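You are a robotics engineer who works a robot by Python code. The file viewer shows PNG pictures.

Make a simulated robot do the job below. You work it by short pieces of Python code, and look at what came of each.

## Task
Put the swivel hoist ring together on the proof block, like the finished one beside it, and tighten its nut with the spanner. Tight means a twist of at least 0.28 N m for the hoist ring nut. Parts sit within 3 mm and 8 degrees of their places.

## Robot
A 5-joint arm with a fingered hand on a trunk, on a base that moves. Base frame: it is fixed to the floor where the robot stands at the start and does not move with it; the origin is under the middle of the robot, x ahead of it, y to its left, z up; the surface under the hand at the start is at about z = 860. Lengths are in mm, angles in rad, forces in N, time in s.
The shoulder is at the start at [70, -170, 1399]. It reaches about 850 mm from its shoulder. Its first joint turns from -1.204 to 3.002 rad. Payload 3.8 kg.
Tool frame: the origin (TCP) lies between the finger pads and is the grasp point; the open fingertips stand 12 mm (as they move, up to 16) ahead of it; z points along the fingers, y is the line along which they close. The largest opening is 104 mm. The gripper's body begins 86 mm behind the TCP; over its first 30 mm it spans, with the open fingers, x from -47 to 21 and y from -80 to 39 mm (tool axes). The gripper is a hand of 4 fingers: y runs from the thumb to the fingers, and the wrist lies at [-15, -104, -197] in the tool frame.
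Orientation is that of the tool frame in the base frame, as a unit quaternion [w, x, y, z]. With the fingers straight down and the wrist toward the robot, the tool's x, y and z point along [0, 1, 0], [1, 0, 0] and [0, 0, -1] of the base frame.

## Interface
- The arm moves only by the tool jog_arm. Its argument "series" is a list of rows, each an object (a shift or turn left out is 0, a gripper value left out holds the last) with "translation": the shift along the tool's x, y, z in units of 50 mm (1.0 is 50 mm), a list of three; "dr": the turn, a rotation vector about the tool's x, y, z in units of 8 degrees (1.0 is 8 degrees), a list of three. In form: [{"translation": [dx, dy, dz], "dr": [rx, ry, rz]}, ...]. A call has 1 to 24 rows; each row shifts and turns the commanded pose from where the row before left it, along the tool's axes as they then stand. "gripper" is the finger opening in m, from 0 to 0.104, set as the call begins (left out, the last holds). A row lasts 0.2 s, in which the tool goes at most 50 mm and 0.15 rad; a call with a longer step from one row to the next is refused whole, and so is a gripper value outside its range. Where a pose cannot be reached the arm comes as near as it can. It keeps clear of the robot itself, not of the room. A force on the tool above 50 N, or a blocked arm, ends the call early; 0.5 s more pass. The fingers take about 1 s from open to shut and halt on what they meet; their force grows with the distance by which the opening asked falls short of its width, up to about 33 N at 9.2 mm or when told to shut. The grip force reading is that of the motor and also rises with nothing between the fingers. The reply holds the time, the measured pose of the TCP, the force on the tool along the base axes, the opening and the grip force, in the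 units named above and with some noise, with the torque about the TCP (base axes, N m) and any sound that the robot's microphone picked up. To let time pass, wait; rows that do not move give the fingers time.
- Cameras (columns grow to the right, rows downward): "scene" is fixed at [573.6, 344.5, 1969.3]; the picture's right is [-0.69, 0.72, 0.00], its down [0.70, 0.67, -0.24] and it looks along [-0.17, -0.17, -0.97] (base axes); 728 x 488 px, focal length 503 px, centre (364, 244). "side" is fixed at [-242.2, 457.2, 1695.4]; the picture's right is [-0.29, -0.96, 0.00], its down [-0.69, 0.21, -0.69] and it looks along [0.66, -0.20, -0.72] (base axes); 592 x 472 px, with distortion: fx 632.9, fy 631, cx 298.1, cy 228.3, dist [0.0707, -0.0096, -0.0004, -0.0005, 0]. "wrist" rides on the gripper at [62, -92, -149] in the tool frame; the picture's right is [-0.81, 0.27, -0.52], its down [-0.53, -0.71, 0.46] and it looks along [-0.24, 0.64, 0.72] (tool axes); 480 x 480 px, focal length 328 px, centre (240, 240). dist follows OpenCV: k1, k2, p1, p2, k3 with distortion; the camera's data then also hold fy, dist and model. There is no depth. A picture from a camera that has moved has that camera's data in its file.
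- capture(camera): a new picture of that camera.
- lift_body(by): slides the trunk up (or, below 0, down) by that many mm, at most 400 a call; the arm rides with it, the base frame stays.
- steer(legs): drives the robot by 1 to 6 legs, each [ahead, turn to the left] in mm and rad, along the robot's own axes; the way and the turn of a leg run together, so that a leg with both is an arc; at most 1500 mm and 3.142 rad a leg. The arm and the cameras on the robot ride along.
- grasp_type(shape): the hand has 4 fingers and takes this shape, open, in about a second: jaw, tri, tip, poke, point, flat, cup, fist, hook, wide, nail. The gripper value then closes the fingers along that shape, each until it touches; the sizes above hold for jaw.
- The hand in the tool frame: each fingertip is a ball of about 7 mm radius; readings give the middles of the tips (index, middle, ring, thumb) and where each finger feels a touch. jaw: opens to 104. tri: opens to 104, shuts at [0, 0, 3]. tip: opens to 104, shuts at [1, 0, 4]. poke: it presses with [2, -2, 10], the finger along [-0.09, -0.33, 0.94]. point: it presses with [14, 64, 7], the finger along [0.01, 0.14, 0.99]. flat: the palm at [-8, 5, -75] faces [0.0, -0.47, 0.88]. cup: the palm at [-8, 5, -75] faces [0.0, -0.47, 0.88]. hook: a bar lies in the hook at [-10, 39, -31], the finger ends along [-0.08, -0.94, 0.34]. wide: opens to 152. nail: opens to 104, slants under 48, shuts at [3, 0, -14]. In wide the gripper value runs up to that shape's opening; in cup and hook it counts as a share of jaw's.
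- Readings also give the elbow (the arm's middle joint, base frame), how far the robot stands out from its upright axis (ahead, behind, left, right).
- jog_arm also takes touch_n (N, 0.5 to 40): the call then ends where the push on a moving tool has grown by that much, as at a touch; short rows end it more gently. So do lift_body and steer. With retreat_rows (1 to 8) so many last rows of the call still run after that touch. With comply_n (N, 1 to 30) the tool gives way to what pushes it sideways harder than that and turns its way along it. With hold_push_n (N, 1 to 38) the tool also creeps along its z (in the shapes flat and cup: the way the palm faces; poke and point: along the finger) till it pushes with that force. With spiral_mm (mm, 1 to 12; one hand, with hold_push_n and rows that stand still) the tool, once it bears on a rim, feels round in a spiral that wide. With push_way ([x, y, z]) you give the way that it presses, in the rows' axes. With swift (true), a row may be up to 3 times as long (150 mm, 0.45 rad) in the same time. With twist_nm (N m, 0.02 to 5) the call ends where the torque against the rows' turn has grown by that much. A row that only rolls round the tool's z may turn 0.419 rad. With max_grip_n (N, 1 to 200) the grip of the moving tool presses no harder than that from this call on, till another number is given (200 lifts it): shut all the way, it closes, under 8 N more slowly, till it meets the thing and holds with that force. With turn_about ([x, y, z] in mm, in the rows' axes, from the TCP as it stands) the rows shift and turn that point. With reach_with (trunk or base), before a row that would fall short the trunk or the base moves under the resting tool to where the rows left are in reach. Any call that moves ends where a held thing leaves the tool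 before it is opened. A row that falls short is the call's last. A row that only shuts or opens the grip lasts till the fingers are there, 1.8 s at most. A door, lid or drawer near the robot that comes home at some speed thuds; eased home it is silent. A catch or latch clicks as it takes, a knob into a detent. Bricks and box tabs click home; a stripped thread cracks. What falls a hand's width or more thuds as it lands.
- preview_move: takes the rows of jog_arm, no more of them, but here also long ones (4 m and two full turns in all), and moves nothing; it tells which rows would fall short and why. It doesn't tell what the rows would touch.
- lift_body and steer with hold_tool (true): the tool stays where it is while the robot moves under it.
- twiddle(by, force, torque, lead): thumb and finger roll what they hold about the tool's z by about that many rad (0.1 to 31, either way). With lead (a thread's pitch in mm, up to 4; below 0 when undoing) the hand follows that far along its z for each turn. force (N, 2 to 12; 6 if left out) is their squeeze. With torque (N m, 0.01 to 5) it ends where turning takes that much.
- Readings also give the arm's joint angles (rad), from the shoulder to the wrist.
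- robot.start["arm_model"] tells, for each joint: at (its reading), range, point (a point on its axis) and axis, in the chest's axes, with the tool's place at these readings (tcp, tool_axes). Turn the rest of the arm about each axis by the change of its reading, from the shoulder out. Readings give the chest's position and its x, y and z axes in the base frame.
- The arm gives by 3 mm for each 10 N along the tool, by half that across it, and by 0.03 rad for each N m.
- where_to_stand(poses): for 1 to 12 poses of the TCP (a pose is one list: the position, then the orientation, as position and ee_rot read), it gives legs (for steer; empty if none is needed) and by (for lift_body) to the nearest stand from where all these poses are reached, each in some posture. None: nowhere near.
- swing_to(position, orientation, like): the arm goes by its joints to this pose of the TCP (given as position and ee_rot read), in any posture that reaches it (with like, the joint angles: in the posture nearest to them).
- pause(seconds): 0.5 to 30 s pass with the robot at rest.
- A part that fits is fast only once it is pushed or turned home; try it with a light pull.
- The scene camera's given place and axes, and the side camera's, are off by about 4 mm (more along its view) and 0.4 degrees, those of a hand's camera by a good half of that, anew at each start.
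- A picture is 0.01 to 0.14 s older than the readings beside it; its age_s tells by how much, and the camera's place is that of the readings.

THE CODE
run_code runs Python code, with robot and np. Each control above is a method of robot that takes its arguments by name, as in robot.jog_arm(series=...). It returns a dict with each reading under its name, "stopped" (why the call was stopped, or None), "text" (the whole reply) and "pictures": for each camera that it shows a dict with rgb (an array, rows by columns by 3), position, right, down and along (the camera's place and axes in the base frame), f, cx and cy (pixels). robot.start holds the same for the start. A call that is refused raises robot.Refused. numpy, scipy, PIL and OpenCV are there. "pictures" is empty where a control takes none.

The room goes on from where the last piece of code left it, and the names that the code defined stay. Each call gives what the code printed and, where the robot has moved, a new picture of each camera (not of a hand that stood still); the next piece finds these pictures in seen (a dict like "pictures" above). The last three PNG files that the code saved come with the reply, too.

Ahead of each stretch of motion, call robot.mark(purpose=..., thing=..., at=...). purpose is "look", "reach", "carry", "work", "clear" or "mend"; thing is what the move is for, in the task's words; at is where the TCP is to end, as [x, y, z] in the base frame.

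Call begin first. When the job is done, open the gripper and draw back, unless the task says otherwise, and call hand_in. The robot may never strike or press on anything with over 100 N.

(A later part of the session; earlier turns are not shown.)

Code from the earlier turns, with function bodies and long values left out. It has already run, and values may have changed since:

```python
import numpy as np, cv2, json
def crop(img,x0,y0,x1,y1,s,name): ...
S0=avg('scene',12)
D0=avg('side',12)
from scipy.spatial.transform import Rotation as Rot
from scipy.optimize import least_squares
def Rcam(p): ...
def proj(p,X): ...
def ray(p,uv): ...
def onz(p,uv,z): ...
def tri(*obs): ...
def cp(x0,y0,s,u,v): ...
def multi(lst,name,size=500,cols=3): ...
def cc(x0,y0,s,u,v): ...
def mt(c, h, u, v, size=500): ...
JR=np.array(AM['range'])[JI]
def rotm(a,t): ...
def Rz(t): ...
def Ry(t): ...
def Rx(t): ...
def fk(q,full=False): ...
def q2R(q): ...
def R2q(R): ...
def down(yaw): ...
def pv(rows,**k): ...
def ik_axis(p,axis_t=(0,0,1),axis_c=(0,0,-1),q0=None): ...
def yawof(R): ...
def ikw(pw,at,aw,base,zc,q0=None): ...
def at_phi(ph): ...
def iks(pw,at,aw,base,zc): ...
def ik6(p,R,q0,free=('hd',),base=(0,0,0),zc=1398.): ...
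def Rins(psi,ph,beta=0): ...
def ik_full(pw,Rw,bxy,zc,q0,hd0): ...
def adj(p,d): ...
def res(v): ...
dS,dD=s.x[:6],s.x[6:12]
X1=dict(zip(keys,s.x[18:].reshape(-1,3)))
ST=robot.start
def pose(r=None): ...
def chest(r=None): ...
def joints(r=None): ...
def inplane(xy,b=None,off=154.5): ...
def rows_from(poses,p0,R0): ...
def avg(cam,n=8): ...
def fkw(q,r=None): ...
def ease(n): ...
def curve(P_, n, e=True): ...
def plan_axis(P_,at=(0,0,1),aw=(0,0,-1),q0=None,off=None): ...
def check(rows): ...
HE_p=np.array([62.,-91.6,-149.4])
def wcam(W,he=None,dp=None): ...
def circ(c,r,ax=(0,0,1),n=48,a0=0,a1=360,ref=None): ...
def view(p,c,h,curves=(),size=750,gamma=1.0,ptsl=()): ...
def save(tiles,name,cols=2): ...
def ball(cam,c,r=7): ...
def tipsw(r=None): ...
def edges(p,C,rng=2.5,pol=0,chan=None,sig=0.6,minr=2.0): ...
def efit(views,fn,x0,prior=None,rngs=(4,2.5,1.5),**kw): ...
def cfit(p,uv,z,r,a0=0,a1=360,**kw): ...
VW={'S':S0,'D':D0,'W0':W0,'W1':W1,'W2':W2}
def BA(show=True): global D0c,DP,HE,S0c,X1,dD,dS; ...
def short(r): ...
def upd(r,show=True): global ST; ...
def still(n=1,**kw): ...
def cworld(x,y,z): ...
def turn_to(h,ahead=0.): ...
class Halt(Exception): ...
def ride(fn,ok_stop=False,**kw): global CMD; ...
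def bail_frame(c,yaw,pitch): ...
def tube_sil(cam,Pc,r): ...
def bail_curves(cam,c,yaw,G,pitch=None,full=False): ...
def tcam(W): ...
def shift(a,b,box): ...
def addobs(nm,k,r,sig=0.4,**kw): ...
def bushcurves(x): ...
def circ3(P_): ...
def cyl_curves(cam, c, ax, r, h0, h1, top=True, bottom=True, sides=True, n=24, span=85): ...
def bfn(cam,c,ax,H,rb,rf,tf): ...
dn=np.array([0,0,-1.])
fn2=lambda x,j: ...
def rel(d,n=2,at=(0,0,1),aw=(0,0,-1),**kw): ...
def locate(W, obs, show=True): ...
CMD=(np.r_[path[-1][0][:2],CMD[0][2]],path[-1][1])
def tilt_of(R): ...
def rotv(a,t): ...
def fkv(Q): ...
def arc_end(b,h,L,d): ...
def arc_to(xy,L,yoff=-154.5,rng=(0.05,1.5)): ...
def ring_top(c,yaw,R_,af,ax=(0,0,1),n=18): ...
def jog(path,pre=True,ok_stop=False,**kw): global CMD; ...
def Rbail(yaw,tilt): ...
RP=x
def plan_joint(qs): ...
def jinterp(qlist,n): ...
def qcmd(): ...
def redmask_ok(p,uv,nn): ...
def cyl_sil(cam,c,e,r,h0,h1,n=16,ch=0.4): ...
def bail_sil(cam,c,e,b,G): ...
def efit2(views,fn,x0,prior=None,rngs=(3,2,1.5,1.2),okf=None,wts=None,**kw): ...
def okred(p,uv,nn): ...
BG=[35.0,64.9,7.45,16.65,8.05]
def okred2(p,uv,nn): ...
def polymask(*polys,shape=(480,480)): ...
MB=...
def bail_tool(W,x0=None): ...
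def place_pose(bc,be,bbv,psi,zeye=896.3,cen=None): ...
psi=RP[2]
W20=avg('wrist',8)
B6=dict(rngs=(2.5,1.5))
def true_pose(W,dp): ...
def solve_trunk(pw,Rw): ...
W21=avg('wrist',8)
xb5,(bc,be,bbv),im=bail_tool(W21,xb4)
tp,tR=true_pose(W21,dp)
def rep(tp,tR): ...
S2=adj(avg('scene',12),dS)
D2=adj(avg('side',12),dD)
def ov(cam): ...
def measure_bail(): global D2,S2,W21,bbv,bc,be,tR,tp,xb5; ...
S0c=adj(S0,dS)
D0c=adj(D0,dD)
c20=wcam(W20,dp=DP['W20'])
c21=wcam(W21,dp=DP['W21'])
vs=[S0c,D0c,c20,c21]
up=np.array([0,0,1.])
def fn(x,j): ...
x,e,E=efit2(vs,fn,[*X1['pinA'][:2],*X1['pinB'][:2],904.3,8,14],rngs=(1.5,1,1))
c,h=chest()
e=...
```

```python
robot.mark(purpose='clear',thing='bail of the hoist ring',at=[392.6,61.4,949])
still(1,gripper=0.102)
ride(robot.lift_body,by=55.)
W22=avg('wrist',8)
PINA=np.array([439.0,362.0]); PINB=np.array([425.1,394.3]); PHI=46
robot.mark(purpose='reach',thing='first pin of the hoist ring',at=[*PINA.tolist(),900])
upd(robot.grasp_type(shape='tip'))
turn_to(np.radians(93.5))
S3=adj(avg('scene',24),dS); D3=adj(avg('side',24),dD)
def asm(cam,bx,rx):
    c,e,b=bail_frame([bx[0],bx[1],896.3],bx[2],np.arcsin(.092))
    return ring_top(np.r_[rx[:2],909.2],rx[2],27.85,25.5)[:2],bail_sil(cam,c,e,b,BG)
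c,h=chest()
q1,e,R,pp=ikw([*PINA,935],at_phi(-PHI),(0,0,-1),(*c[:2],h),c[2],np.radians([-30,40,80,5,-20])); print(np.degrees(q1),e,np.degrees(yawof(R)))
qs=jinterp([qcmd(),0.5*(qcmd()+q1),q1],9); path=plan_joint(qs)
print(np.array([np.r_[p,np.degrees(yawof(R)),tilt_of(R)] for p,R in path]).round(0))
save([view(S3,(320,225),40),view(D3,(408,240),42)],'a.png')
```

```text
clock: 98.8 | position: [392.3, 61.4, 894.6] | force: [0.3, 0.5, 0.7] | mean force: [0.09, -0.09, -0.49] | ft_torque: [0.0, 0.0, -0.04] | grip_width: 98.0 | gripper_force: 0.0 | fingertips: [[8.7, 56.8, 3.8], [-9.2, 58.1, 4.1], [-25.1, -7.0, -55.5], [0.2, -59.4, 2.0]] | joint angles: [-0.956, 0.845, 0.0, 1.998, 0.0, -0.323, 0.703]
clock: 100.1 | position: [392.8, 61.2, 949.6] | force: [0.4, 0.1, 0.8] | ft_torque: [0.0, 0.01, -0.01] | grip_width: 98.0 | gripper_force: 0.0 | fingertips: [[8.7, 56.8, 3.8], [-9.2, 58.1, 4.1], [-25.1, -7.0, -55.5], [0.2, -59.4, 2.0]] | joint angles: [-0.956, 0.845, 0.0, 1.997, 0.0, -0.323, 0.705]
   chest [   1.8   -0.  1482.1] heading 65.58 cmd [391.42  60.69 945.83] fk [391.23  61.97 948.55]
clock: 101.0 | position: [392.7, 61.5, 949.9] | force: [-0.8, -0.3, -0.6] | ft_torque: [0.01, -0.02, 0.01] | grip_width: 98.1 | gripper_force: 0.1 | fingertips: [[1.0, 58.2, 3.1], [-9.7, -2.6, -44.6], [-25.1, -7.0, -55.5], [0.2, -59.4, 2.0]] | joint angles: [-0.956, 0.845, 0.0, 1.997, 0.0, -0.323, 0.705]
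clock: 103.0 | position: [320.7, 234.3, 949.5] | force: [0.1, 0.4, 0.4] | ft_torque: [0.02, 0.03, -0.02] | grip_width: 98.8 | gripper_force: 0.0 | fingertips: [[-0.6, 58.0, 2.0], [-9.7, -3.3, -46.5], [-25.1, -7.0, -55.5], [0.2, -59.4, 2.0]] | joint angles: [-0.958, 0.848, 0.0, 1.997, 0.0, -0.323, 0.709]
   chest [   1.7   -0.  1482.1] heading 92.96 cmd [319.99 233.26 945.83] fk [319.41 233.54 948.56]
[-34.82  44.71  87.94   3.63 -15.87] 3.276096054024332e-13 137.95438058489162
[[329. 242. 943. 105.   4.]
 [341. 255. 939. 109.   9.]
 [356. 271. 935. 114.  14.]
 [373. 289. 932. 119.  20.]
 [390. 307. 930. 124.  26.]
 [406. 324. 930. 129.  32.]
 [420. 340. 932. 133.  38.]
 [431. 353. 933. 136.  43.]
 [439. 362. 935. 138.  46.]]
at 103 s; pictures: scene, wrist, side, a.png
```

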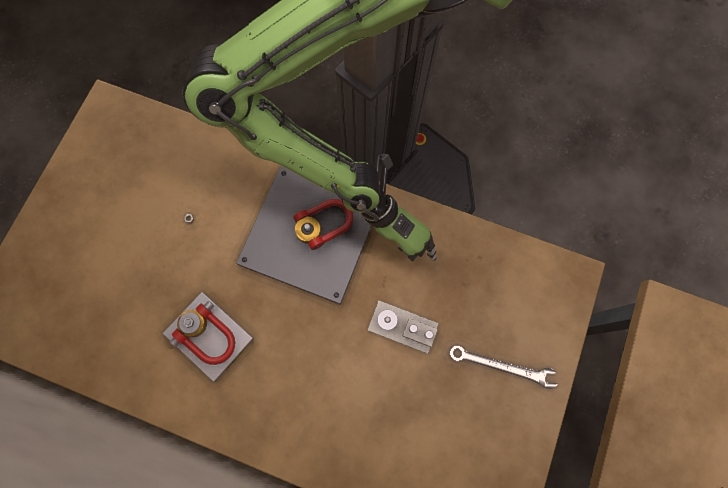

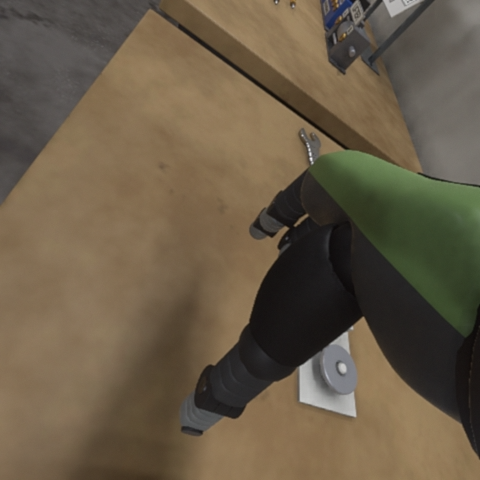

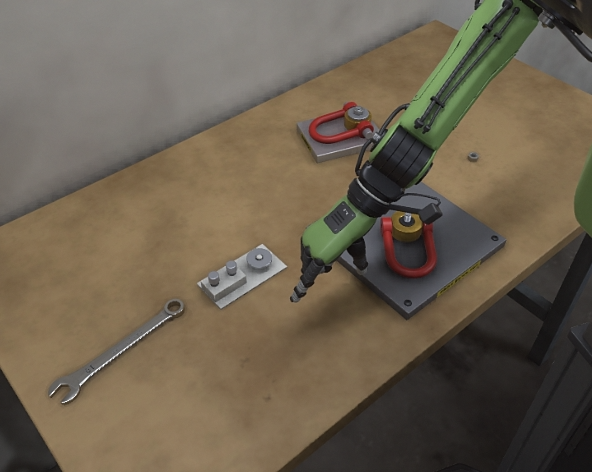

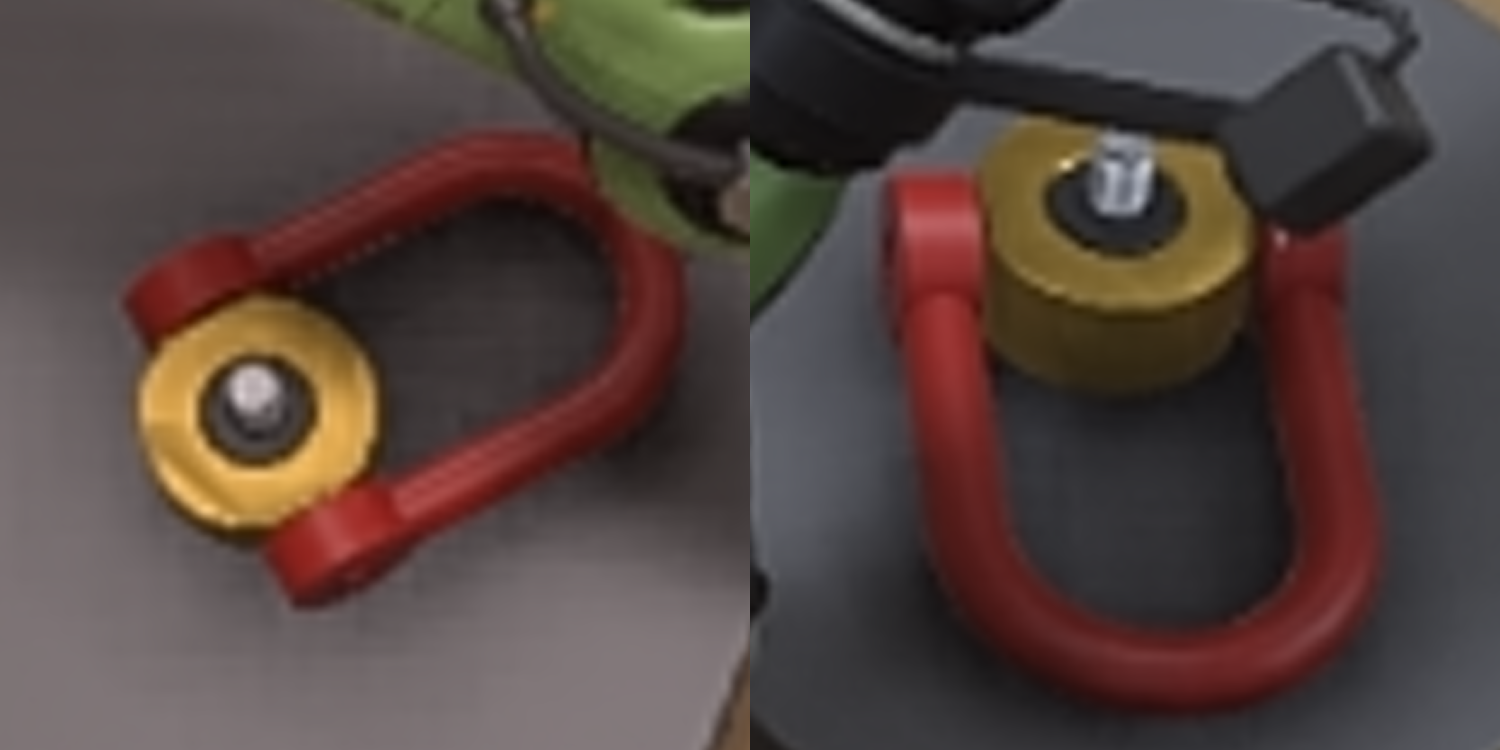

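```python
q1,e,R,pp=ikw([*PINA,928],at_phi(-PHI),(0,0,-1),(*c[:2],h),c[2],q1)
qs=jinterp([qcmd(),0.5*(qcmd()+q1)+np.radians([0,0,4,0,0]),q1],9); path=plan_joint(qs); print([round(p[2]) for p,R in path])
jog(path,gripper=0.023)
W23=avg('wrist',8); c23=wcam(W23)
def pinsil(cam,c,ax,G=(8.75,14.3,5,43)):
    return cyl_sil(cam,np.array(c,float),np.array(ax,float),G[0],0,G[1])
vs=[c23]
fn=lambda x,j:pinsil(c23,[x[0],x[1],x[4]],dn)+pinsil(c23,[x[2],x[3],x[4]],dn)
save([view(c23,(215,300),70,fn([*PINA,*PINB,904.8],0)+[ball(c23,t,6.4) for t in tipsw()[::3]],gamma=0.7,size=900)],'a.png')
```

```text
[945, 943, 941, 938, 936, 933, 931, 929, 928]
clock: 105.2 | position: [438.9, 364.6, 931.2] | force: [0.1, -0.7, -0.5] | ft_torque: [0.01, 0.01, -0.01] | grip_width: 24.3 | gripper_force: 0.0 | fingertips: [[0.7, 17.8, 4.1], [-9.7, -3.3, -46.5], [-25.1, -7.0, -55.5], [0.3, -19.1, 2.5]] | joint angles: [-0.59, 0.757, 0.0, 1.529, 0.0, 0.042, -0.293]
   cmd [439. 362. 928.] fk [438.01 364.3  930.74] yaw 136.8
at 105 s; pictures: scene, wrist, side, a.png
```

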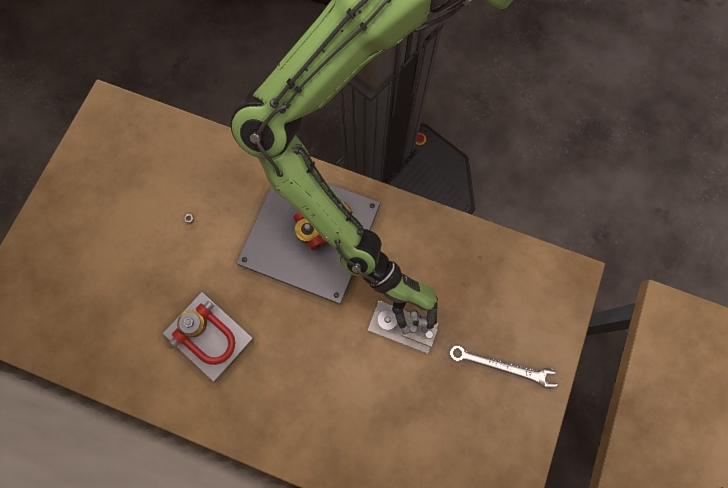

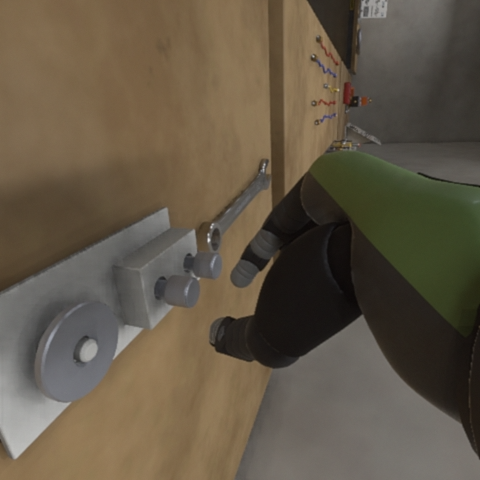

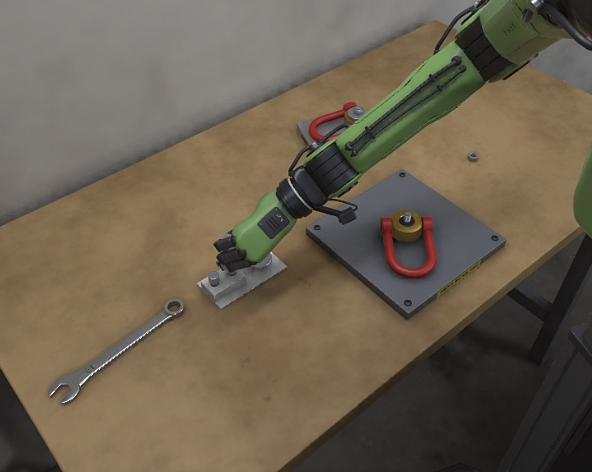

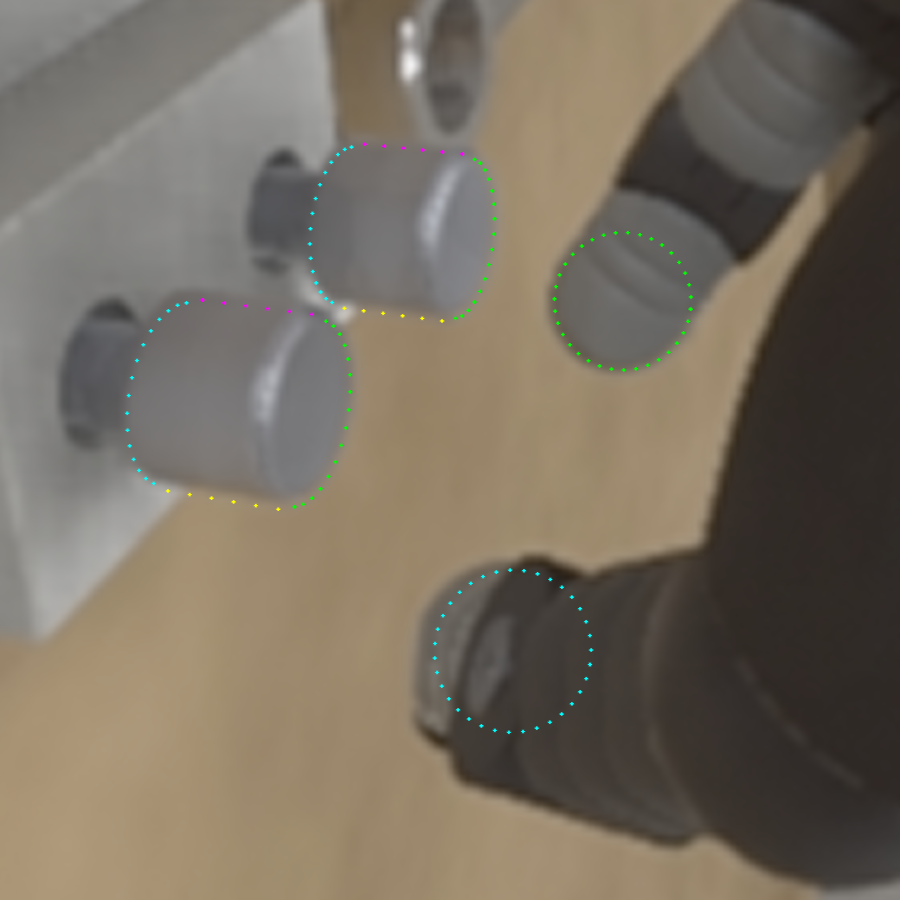

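```python
vs=[S0c,D0c,c20,c21,c23]
def fn(x,j):
    out=[]
    for k in(0,1):
        c=np.array([x[2*k],x[2*k+1],x[4]]); s=pinsil(vs[j],c,dn,(x[5],x[6])); out+=s if j else [circ(c,x[5]-.3,n=24)]
    return out
x,e,E=efit2(vs,fn,[*PINA,*PINB,904.8,9,14.2],rngs=(1.5,1,1)); print(x,e); PINA=x[:2].copy(); PINB=x[2:4].copy(); ZPIN=x[4]
def pinch(r=None):
    r=ST if r is None else r; t=np.array(r['fingertips']); return 0.5*(t[0]+t[3])
PC=np.array([0.5,-0.5,3.4])
tp,tR=pose(); d=np.r_[PINA,ZPIN-6.2]-(tp+tR@PC); print(d)
path,qs=plan_axis(curve([CMD[0],CMD[0]+[d[0],d[1],-12],CMD[0]+d],4),at_phi(-PHI),(0,0,-1))
Rn=path[-1][1]; corr=(CMD[1]-Rn)@PC; path=[(p+corr*(i+1)/4,R) for i,(p,R) in enumerate(path)]
path,qs=plan_axis([p for p,R in path],at_phi(-PHI),(0,0,-1))
jog(path)
W24=avg('wrist',8); c24=wcam(W24); tp,tR=pose()
print('pin axis point in tool',tR.T@(np.r_[PINA,ZPIN-6.2]-tp),'pinch',pinch())
save([view(c24,(235,300),60,pinsil(c24,[*PINA,ZPIN],dn,(9,14))+[ball(c24,t,6.4) for t in tipsw()[::3]],gamma=0.7,size=800)],'a.png')
```

```text
[438.59 361.86 424.93 394.13 905.43   8.54  14.91] 0.44446553587033205
[ -2.12  -3.92 -29.25]
clock: 106.3 | position: [437.9, 359.6, 902.4] | force: [-0.4, -0.5, 0.2] | ft_torque: [0.0, 0.03, 0.02] | grip_width: 24.4 | gripper_force: 0.1 | fingertips: [[0.7, 17.8, 4.1], [-9.7, -3.3, -46.5], [-25.1, -7.0, -55.5], [0.3, -19.1, 2.5]] | joint angles: [-0.527, 0.66, 0.0, 1.429, 0.0, 0.061, -0.36]
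   cmd [436.81 358.19 898.75] fk [436.96 359.68 901.07] yaw 133.4
pin axis point in tool [0.85 1.17 3.68] pinch [ 0.5  -0.65  3.3 ]
at 106 s; pictures: scene, wrist, side, a.png
```

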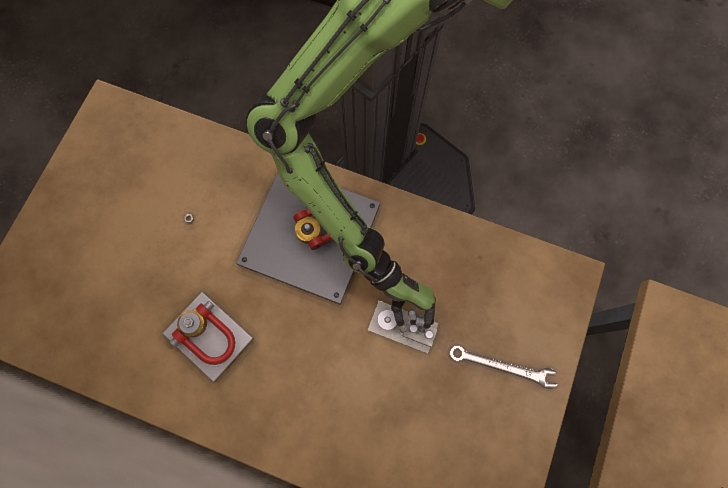

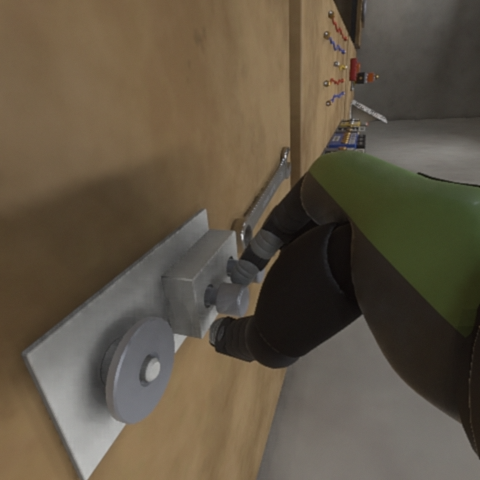

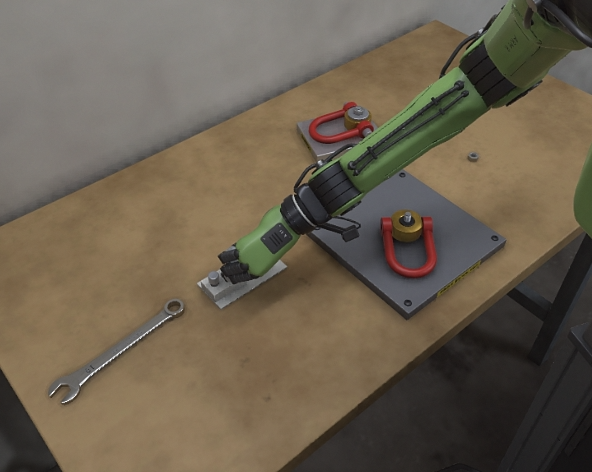

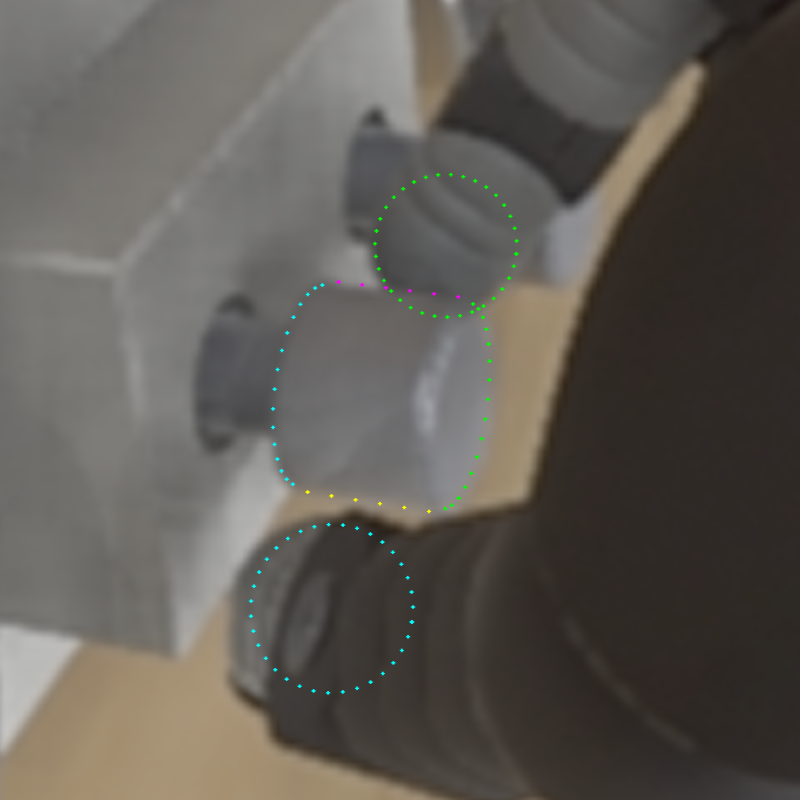

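```python
still(1,gripper=0.0,max_grip_n=9)
W25=avg('wrist',6)
robot.mark(purpose='carry',thing='first pin of the hoist ring',at=[425.,-5.,899.])
p=CMD[0]+CMD[1]@PC; P_=curve([p,p+[0,0,48]],6); path,qs=plan_axis([a-CMD[1]@PC for a in P_],at_phi(-PHI),(0,0,-1))
path,qs=plan_axis([a-R@PC for a,(p_,R) in zip(P_,path)],at_phi(-PHI),(0,0,-1))
jog(path)
W26=avg('wrist',8); t=tcam(W26)
save([view(W25,(215,300),55,gamma=0.7),view(W26,(205,300),55,gamma=0.7)],'a.png')
```

```text
clock: 107.6 | position: [438.0, 359.1, 902.5] | force: [-0.5, 0.5, -0.1] | mean force: [-0.07, -0.1, 0.02] | ft_torque: [0.02, 0.01, 0.0] | grip_width: 16.2 | gripper_force: 8.7 | fingertips: [[1.1, 13.8, 3.4], [-9.0, -2.3, -52.1], [-25.0, -6.9, -60.0], [-0.2, -14.1, 3.0]] | touch: [[1.2, 10.5, 3.5], -, -, [0.1, -8.4, 2.4]] | joint angles: [-0.529, 0.66, 0.0, 1.431, 0.0, 0.061, -0.358]
clock: 109.2 | position: [437.1, 360.3, 950.0] | force: [-0.2, 0.0, -0.4] | ft_torque: [-0.01, 0.01, 0.01] | grip_width: 16.2 | gripper_force: 9.4 | fingertips: [[1.1, 13.8, 3.4], [-8.2, -2.4, -58.4], [-25.2, -4.6, -65.6], [0.6, -14.1, 2.2]] | touch: [[0.5, 10.3, 3.6], -, -, [-0.4, -8.0, 3.4]] | joint angles: [-0.656, 0.845, 0.0, 1.581, 0.0, 0.08, -0.25]
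   cmd [436.98 357.94 946.75] fk [437.06 359.84 949.61] yaw 141.3
at 109 s; pictures: scene, wrist, side, a.png
```

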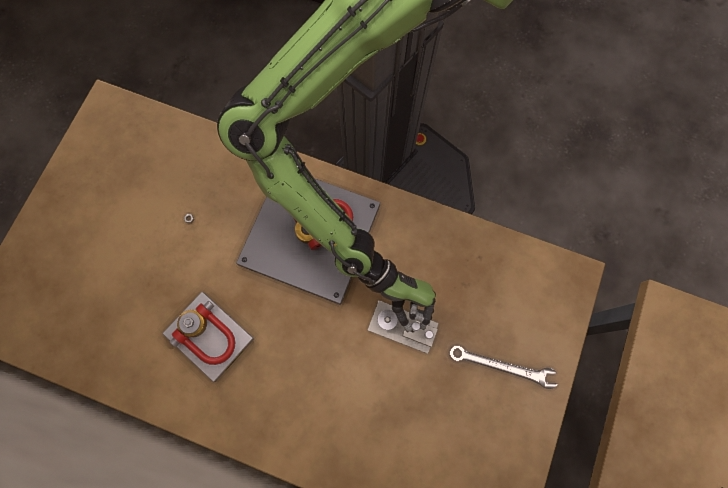

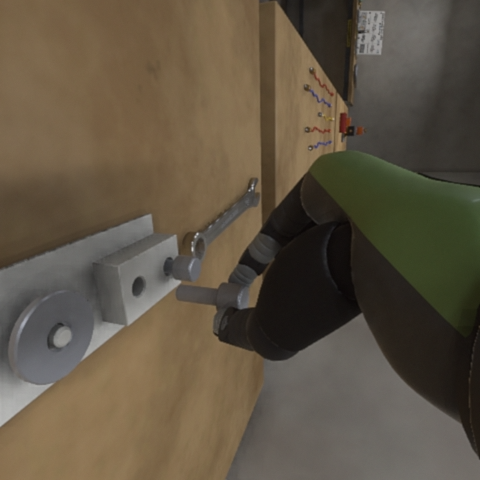

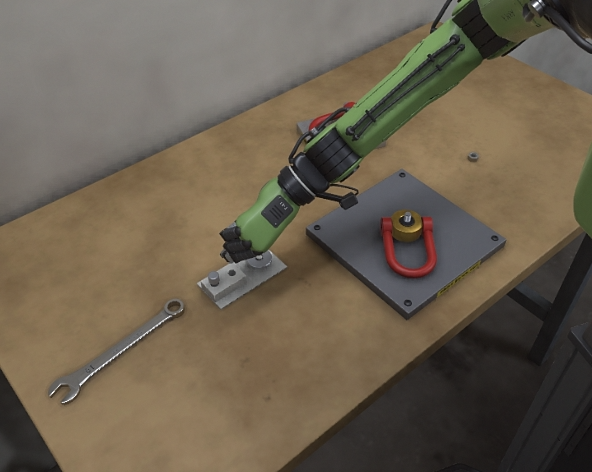

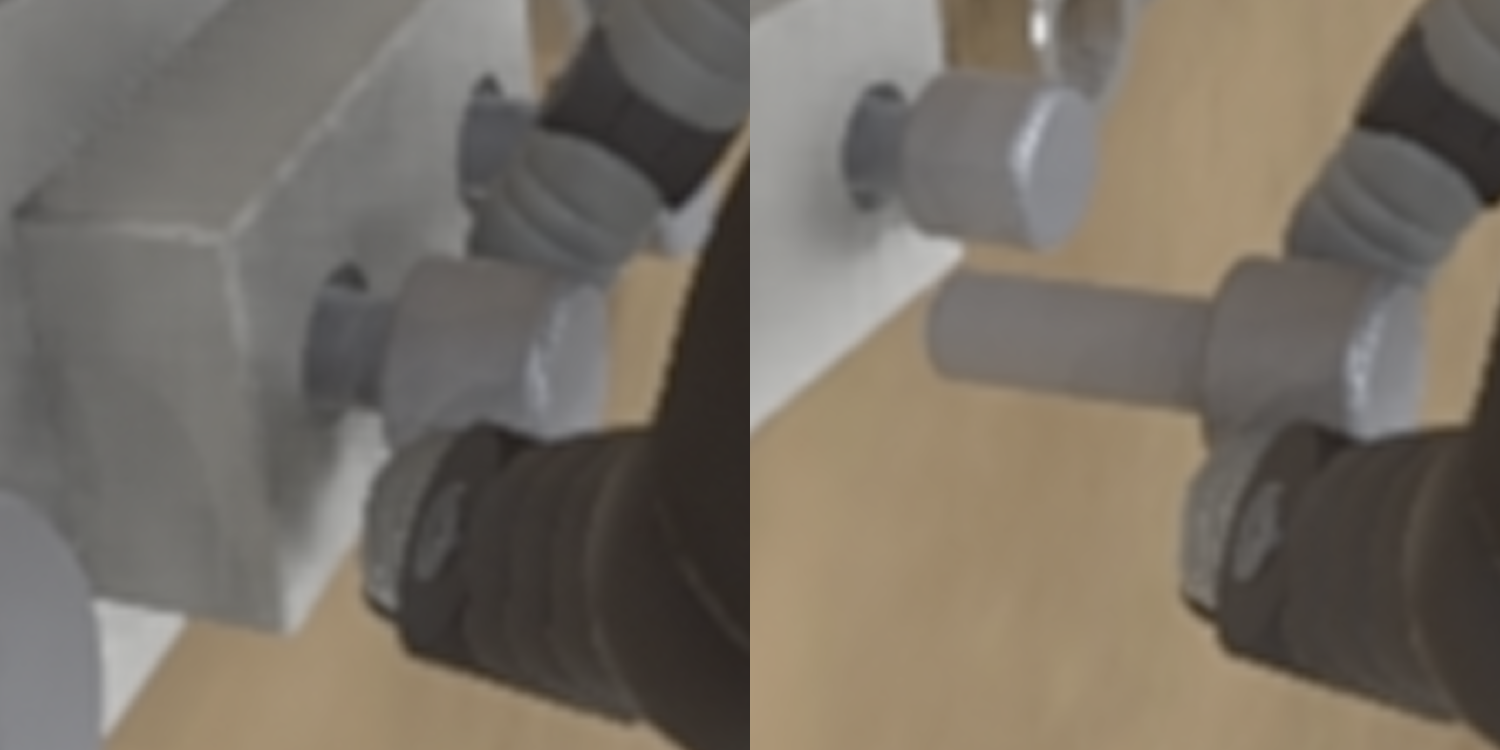

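```python
def pin_curves(cam,c,ax,G):
    # c: point on the axis at the head's middle, ax: toward the tip ; G: head r, head length, shank r, shank length
    h=cyl_sil(cam,c,ax,G[0],-G[1]/2,G[1]/2,ch=0.5); s=cyl_sil(cam,c,ax,G[2],G[1]/2+3,G[1]/2+G[3],ch=0.5)
    def dens(C): return C[0]+np.linspace(0,1,14)[:,None]*(C[-1]-C[0])
    return [h[0],h[1],h[2],h[3],s[1],dens(s[2]),dens(s[3])]
MP=polymask([(480,120),(310,150),(228,272),(227,283),(248,286),(256,300),(250,307),(222,306),(212,318),(212,345),(300,380),(365,322),(480,480)])
def okmask(p,uv,nn):
    m=p['mask']; return m[np.clip(uv[:,1].astype(int),0,479),np.clip(uv[:,0].astype(int),0,479)]==0
def pin_ax(ph,be_): return np.array([np.sin(ph)*np.cos(be_),np.sin(be_),np.cos(ph)*np.cos(be_)])
t=tcam(W26); t['mask']=MP
x0=[1.3,0.4,4.0,np.radians(46),0,8.8,14.5,5,29]
fn=lambda x,j:pin_curves(t,np.array(x[:3]),pin_ax(x[3],x[4]),x[5:])
x,e,E=efit2([t],fn,x0,prior=[.7,.5,.7,.02,.01,1,1,1,3],okf=okmask,rngs=(3,2,1.5,1)); print(x,np.degrees(x[3:5]),e); PG=x[5:].copy(); xp=x[:5].copy()
T=[view(t,(212,298),45,fn(x,0),gamma=0.7,ptsl=E[0])]
# bail and ring on the block
S4=adj(avg('scene',24),dS); D4=adj(avg('side',24),dD); S3=adj(dict(S3,**{k:S0[k] for k in('position','right','down','along')}),dS); 
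c22=wcam(W22); c22['mask']=MB; vs=[S3,D4,c22]
def fb(x,j):
    c,e_,b=bail_frame([x[0],x[1],896.2],x[2],np.arcsin(.092)); 
    if j==2: c=c+np.r_[x[3:5],0]
    return bail_sil(vs[j],c,e_,b,BG)
x,e,E=efit2(vs,fb,[*RP[:2],psi,0,0],prior=[3,3,.1,.5,.5],okf=okred2,chan=(1,-1,0),rngs=(2,1.5,1)); print(x,np.degrees(x[2]),e,RP,np.degrees(psi)); BP=x
T+=[view(S3,(320,225),40,fb(x,0),ptsl=E[0]),view(D4,(408,240),42,fb(x,1),ptsl=E[1]),view(c22,(220,350),110,fb(x,2),ptsl=E[2])]
save(T,'a.png')
```

```text
[ 1.49  0.81  3.66  0.81 -0.01  9.1  15.09  4.9  27.31] [46.14 -0.59] 0.2969303808579699
[439.61  48.08   1.29   0.31   0.13] 74.10167556033647 0.3319849980881538 [440.64  47.47   1.29 909.86] 74.06532608293037
at 109 s; pictures: a.png
```

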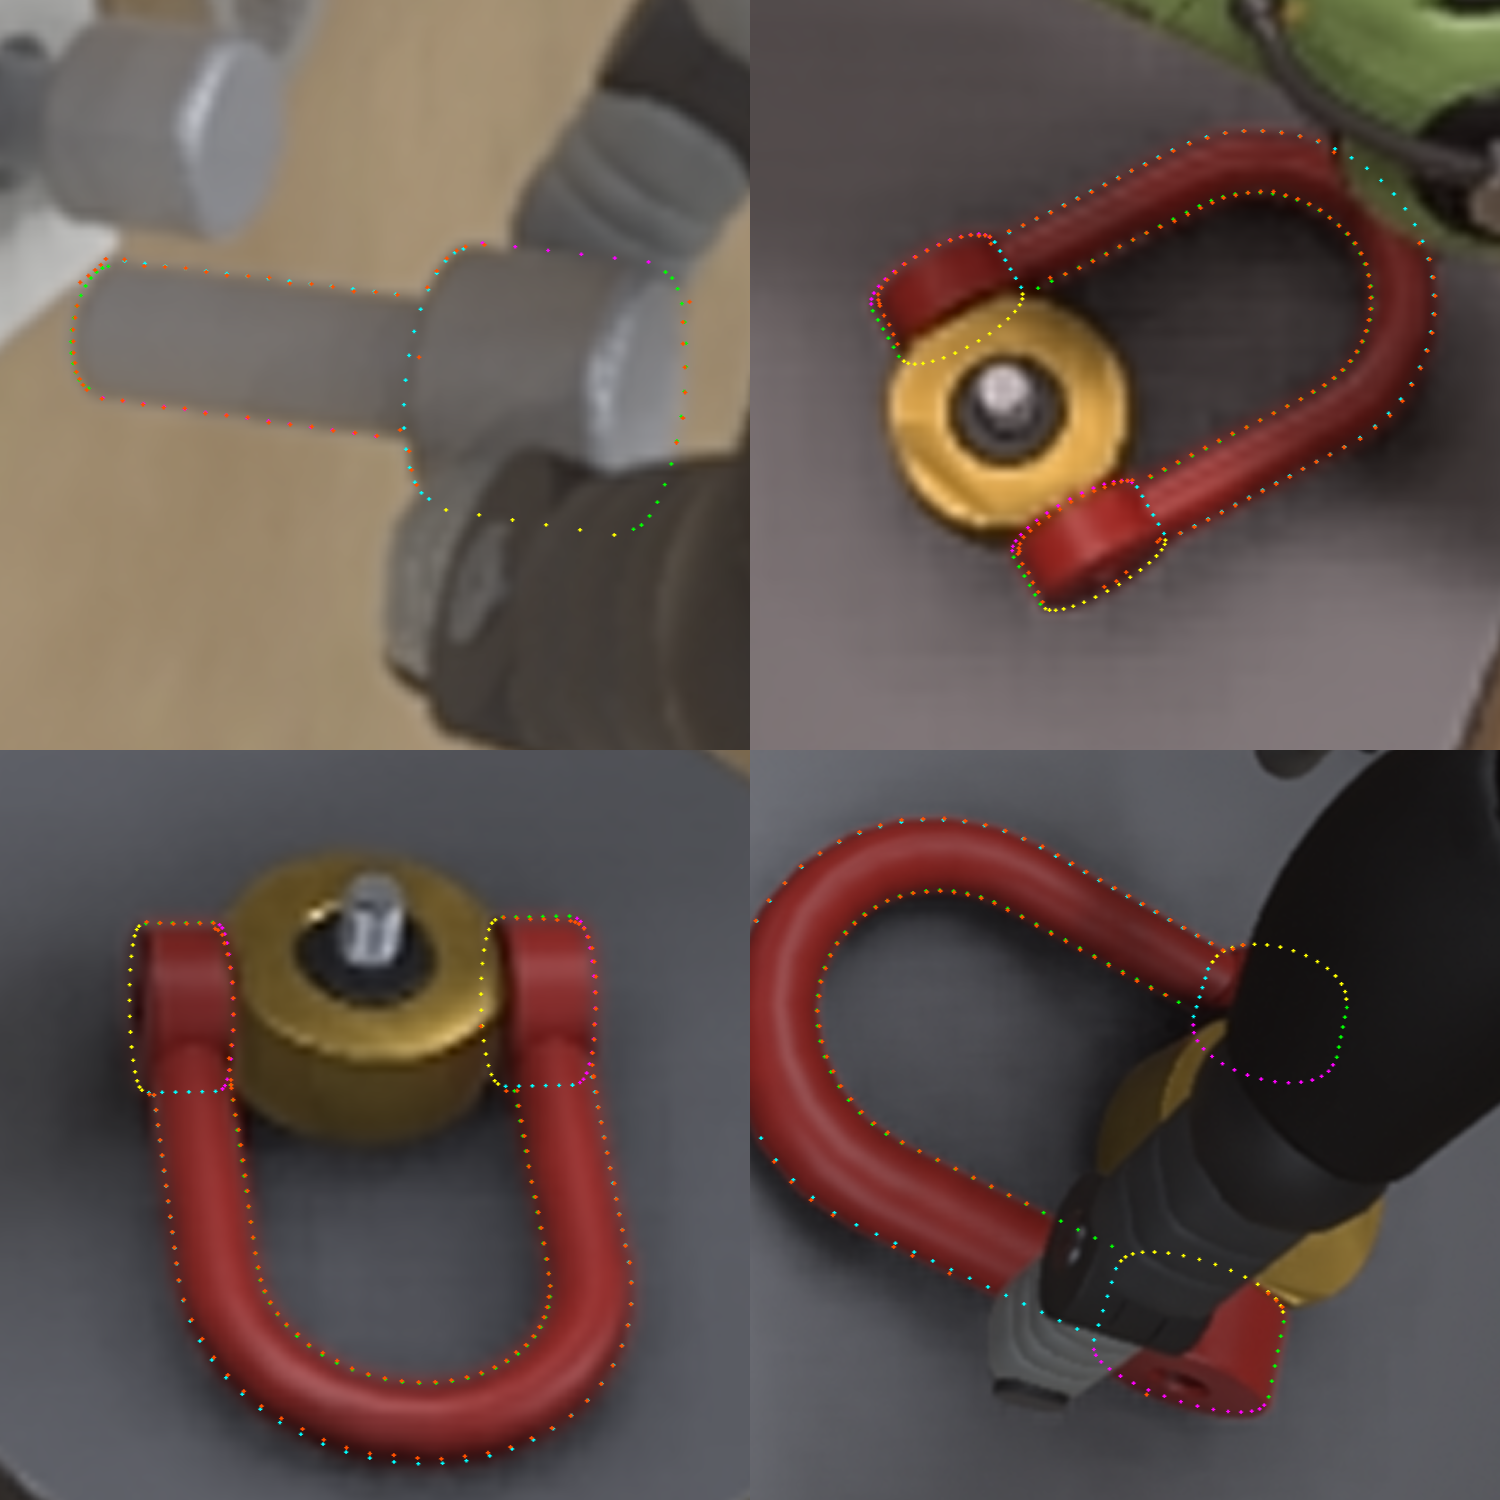

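```python
c,h=chest(); pm=xp[:3]; pa_=pin_ax(xp[3],xp[4]); LT=PG[1]/2+PG[3]
psi=BP[2]; dI=np.array([np.cos(psi),np.sin(psi),0]); EYE=np.r_[BP[:2]+[0.15,0.07],896.3]-43.05*dI; print(EYE,LT)
def ik_pin(tip,d,base,zc,q0):
    Rb=Rz(base[2]); o=np.array([base[0],base[1],zc]); tt=pm+LT*pa_
    def f(q):
        P_,R=fk(q); return np.r_[Rb@(P_+R@tt)+o-tip,300*(Rb@R@pa_-d)]
    s=least_squares(f,np.clip(q0,JR[:,0]+1e-3,JR[:,1]-1e-3),bounds=(JR[:,0],JR[:,1])); P_,R,pp=fk(s.x,True)
    return s.x,np.linalg.norm(s.fun),Rb@P_+o,Rb@R,[Rb@a+o for a in pp]
for zc in (1482,1400):
  for hd in (15,20,25,30,35):
    out=[]
    for s_ in(-6,10,27):
        q,e,P_,R,pp=ik_pin(EYE+s_*dI,dI,(*c[:2],np.radians(hd)),zc,np.radians([-28,12,100,-25,70])); out.append('%.0f'%np.degrees(np.arcsin(R[2,1])))
    print(zc,hd,np.degrees(q).round(),round(e,2),'ytilt',out,'elbow',pp[2].round(),'cam',(P_+R@HE_p).round(),'wrist',pp[3].round())
```

```text
[427.97   6.74 896.3 ] 34.85495085359301
1482 15 [-16.  -3.  61.  43.  29.] 16.02 ytilt ['43', '42', '41'] elbow [  47. -145. 1148.] cam [245.  -6. 950.] wrist [218. -90. 927.]
1482 20 [-23.   2.  83.   9.  47.] 0.0 ytilt ['16', '17', '18'] elbow [  30. -183. 1158.] cam [ 279.  -23. 1013.] wrist [ 248. -106.  991.]
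1482 25 [-26.   7.  91.  -7.  62.] 0.0 ytilt ['4', '5', '5'] elbow [  48. -214. 1166.] cam [ 308.  -31. 1040.] wrist [ 272. -113. 1021.]
1482 30 [-28.  13.  94. -14.  74.] 0.0 ytilt ['-3', '-3', '-3'] elbow [  72. -240. 1175.] cam [ 326.  -36. 1053.] wrist [ 288. -118. 1035.]
1482 35 [-31.  18.  96. -17.  85.] 0.0 ytilt ['-9', '-9', '-8'] elbow [ 100. -262. 1189.] cam [ 341.  -41. 1060.] wrist [ 301. -121. 1044.]
1400 15 [-27.  -4.  92.  20.  31.] 21.41 ytilt ['42', '40', '37'] elbow [ -15. -157. 1085.] cam [250.  -9. 960.] wrist [221. -93. 937.]
1400 20 [-30.   3. 106.  -9.  49.] 0.0 ytilt ['13', '14', '16'] elbow [  -1. -201. 1091.] cam [ 282.  -24. 1016.] wrist [ 250. -107.  995.]
1400 25 [-31.  11. 112. -24.  66.] 0.0 ytilt ['2', '3', '3'] elbow [  32. -243. 1098.] cam [ 311.  -32. 1043.] wrist [ 275. -114. 1023.]
1400 30 [-33.  18. 114. -29.  80.] 0.0 ytilt ['-6', '-5', '-4'] elbow [  68. -279. 1114.] cam [ 329.  -37. 1054.] wrist [ 291. -118. 1037.]
1400 35 [-37.  25. 116. -32.  94.] 0.0 ytilt ['-12', '-11', '-10'] elbow [ 110. -309. 1136.] cam [ 345.  -42. 1062.] wrist [ 305. -122. 1046.]
at 109 s; pictures: none, as the robot has not moved
```

```python
turn_to(np.radians(29.0))
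c,h=chest()
def ikp(tip,d,q0): 
    c,h=chest(); return ik_pin(tip,d,(*c[:2],h),c[2],q0)
q1,e,P1,R1,pp=ikp(EYE-11*dI+[0,0,0],dI,np.radians([-28,12,94,-14,72])); print(np.degrees(q1),e)
q2,e,_,_,_=ikp(EYE-60*dI+[0,0,30],dI,q1)
q0=qcmd(); qs=jinterp([q0,0.5*(q0+q2)+np.radians([0,0,6,0,0]),q2,q1],15); path=plan_joint(qs)
print(np.array([np.r_[p,p+R@(pm+LT*pa_),p+R@HE_p] for p,R in path]).round(0))
rows=rows_from(path,*CMD); print(max(np.linalg.norm(r['translation']) for r in rows),max(np.linalg.norm(r['dr']) for r in rows)*0.1396); print(robot.preview_move(series=rows)['text'])
```

```text
clock: 112.5 | position: [515.0, -237.2, 950.3] | force: [0.6, 0.7, -1.0] | ft_torque: [0.02, 0.03, -0.03] | grip_width: 16.2 | gripper_force: 8.5 | fingertips: [[1.1, 13.8, 3.4], [-8.2, -2.4, -58.4], [-25.0, -5.1, -66.3], [0.6, -14.1, 2.2]] | touch: [[0.9, 10.0, 3.5], -, -, [0.8, -8.3, 2.9]] | joint angles: [-0.656, 0.843, 0.0, 1.581, 0.0, 0.08, -0.25]
   chest [   1.8    0.1 1482.1] heading 28.36 cmd [ 511.61 -239.22  946.75] fk [ 512.81 -238.18  949.16]
[-30.92  15.67  93.89  -9.12  75.45] 1.8971976415993857e-13
[[ 502. -227.  943.  502. -223.  905.  335. -276. 1007.]
 [ 491. -211.  940.  488. -203.  902.  324. -253. 1010.]
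 [ 478. -194.  936.  473. -180.  901.  314. -228. 1016.]
 [ 464. -175.  933.  458. -156.  901.  305. -203. 1025.]
 [ 451. -157.  931.  445. -132.  903.  299. -179. 1035.]
 [ 440. -140.  929.  434. -110.  905.  296. -159. 1045.]
 [ 430. -124.  927.  427.  -90.  909.  296. -142. 1054.]
 [ 423. -109.  925.  422.  -73.  911.  298. -129. 1061.]
 [ 417.  -97.  922.  420.  -60.  912.  301. -118. 1065.]
 [ 414.  -85.  919.  420.  -48.  912.  304. -110. 1066.]
 [ 412.  -75.  914.  420.  -37.  910.  307. -102. 1065.]
 [ 411.  -65.  910.  421.  -28.  907.  309.  -94. 1062.]
 [ 412.  -56.  905.  422.  -19.  903.  310.  -86. 1058.]
 [ 413.  -47.  901.  424.  -11.  899.  311.  -79. 1054.]
 [ 414.  -41.  898.  425.   -4.  896.  312.  -72. 1050.]]
0.46131311982215484 0.22935393958977335
every row is in reach
fingertips at the last pose, as now bent (base frame): [[431.0, -40.0, 899.0], [402.0, -83.0, 938.0], [394.0, -99.0, 932.0], [404.0, -34.0, 900.0]]
at 113 s; pictures: scene, wrist, side
```

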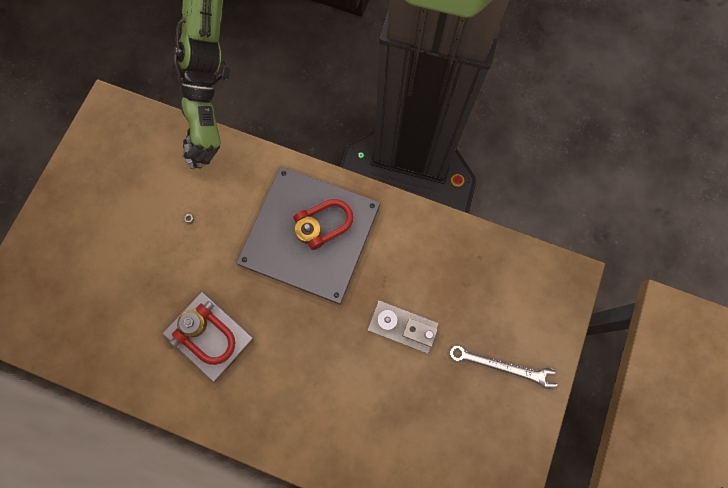

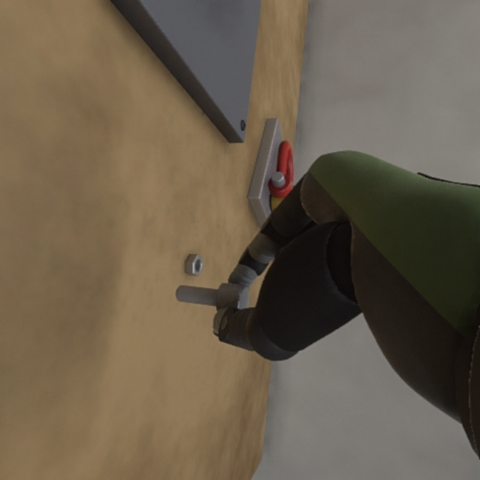

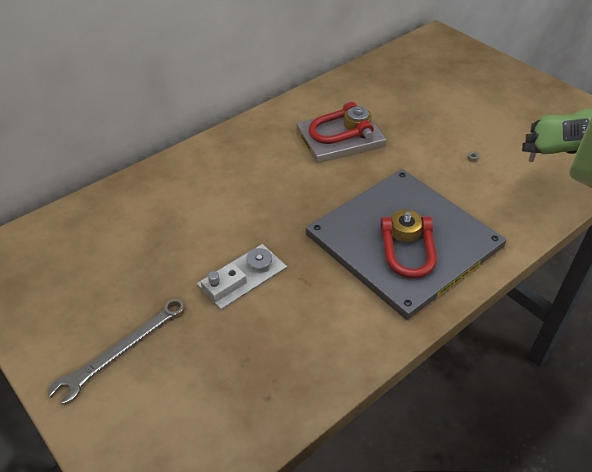

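```python
S5=adj(avg('scene',32),dS); D5=adj(avg('side',32),dD); W27=avg('wrist',8)
def retime(qlist,vt=35.,vr=0.135,nmin=2):
    from math import comb
    Qc=np.array(qlist); k=len(Qc)-1; t=np.linspace(0,1,120)
    Qd=sum(comb(k,i)*((1-t)**(k-i)*t**i)[:,None]*Qc[i] for i in range(k+1))
    P_,R,_=fkv(Qd); dt=np.linalg.norm(np.diff(P_,axis=0),axis=1); dr=np.linalg.norm(Rot.from_matrix(R[:-1].transpose(0,2,1)@R[1:]).as_rotvec(),axis=1)
    L=np.r_[0,np.cumsum(np.maximum(dt/vt,dr/vr))]; n=max(nmin,int(np.ceil(L[-1]*1.15)))
    u=np.arange(1,n+1)/n; u=0.28*(3*u*u-2*u**3)+0.72*u
    return np.stack([np.interp(u*L[-1],L,Qd[:,j]) for j in range(5)],1)
qs=retime([q0,0.5*(q0+q2)+np.radians([0,0,8,0,0]),q2,q1]); path=plan_joint(qs); print(len(path))
jog(path)
W28=avg('wrist',12)
def pin_tool(W,x0):
    t=tcam(W); t['mask']=MP
    fn=lambda x,j:pin_curves(t,np.array(x[:3]),pin_ax(x[3],x[4]),PG)
    x,e,E=efit2([t],fn,x0,prior=[.5,.3,.5,.05,.01],okf=okmask,rngs=(3,2,1.5,1),minr=1); print('pin in tool',x[:3],np.degrees(x[3:]),round(e,2))
    return x,view(t,(205,298),50,fn(x,0),gamma=0.7,ptsl=E[0])
xq,im=pin_tool(W28,xp); c28=wcam(W28)
def asmc(cam):
    c,e_,b=bail_frame([*(BP[:2]+[.15,.07]),896.3],BP[2],np.arcsin(.092)); return bail_sil(cam,c,e_,b,BG)+[circ(EYE,5.5,dI,n=24)]
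save([im,view(c28,(140,270),80,asmc(c28),gamma=0.7)],'a.png')
```

```text
19
clock: 116.9 | position: [418.9, -36.2, 900.6] | force: [0.5, 0.6, -0.2] | ft_torque: [0.03, -0.02, 0.03] | grip_width: 15.8 | gripper_force: 9.3 | fingertips: [[1.1, 13.8, 3.4], [-8.2, -2.4, -58.4], [-25.3, -3.4, -66.2], [0.2, -14.4, 2.7]] | touch: [[1.1, 10.5, 2.9], -, -, [-0.3, -8.4, 3.0]] | joint angles: [-0.532, 0.271, 0.0, 1.648, 0.0, -0.183, 1.312]
   cmd [413.63 -40.6  897.92] fk [416.38 -38.01 899.46] yaw -16.6
pin in tool [1.11 0.9  4.34] [45.48 -0.13] 0.37
at 117 s; pictures: scene, wrist, side, a.png
```

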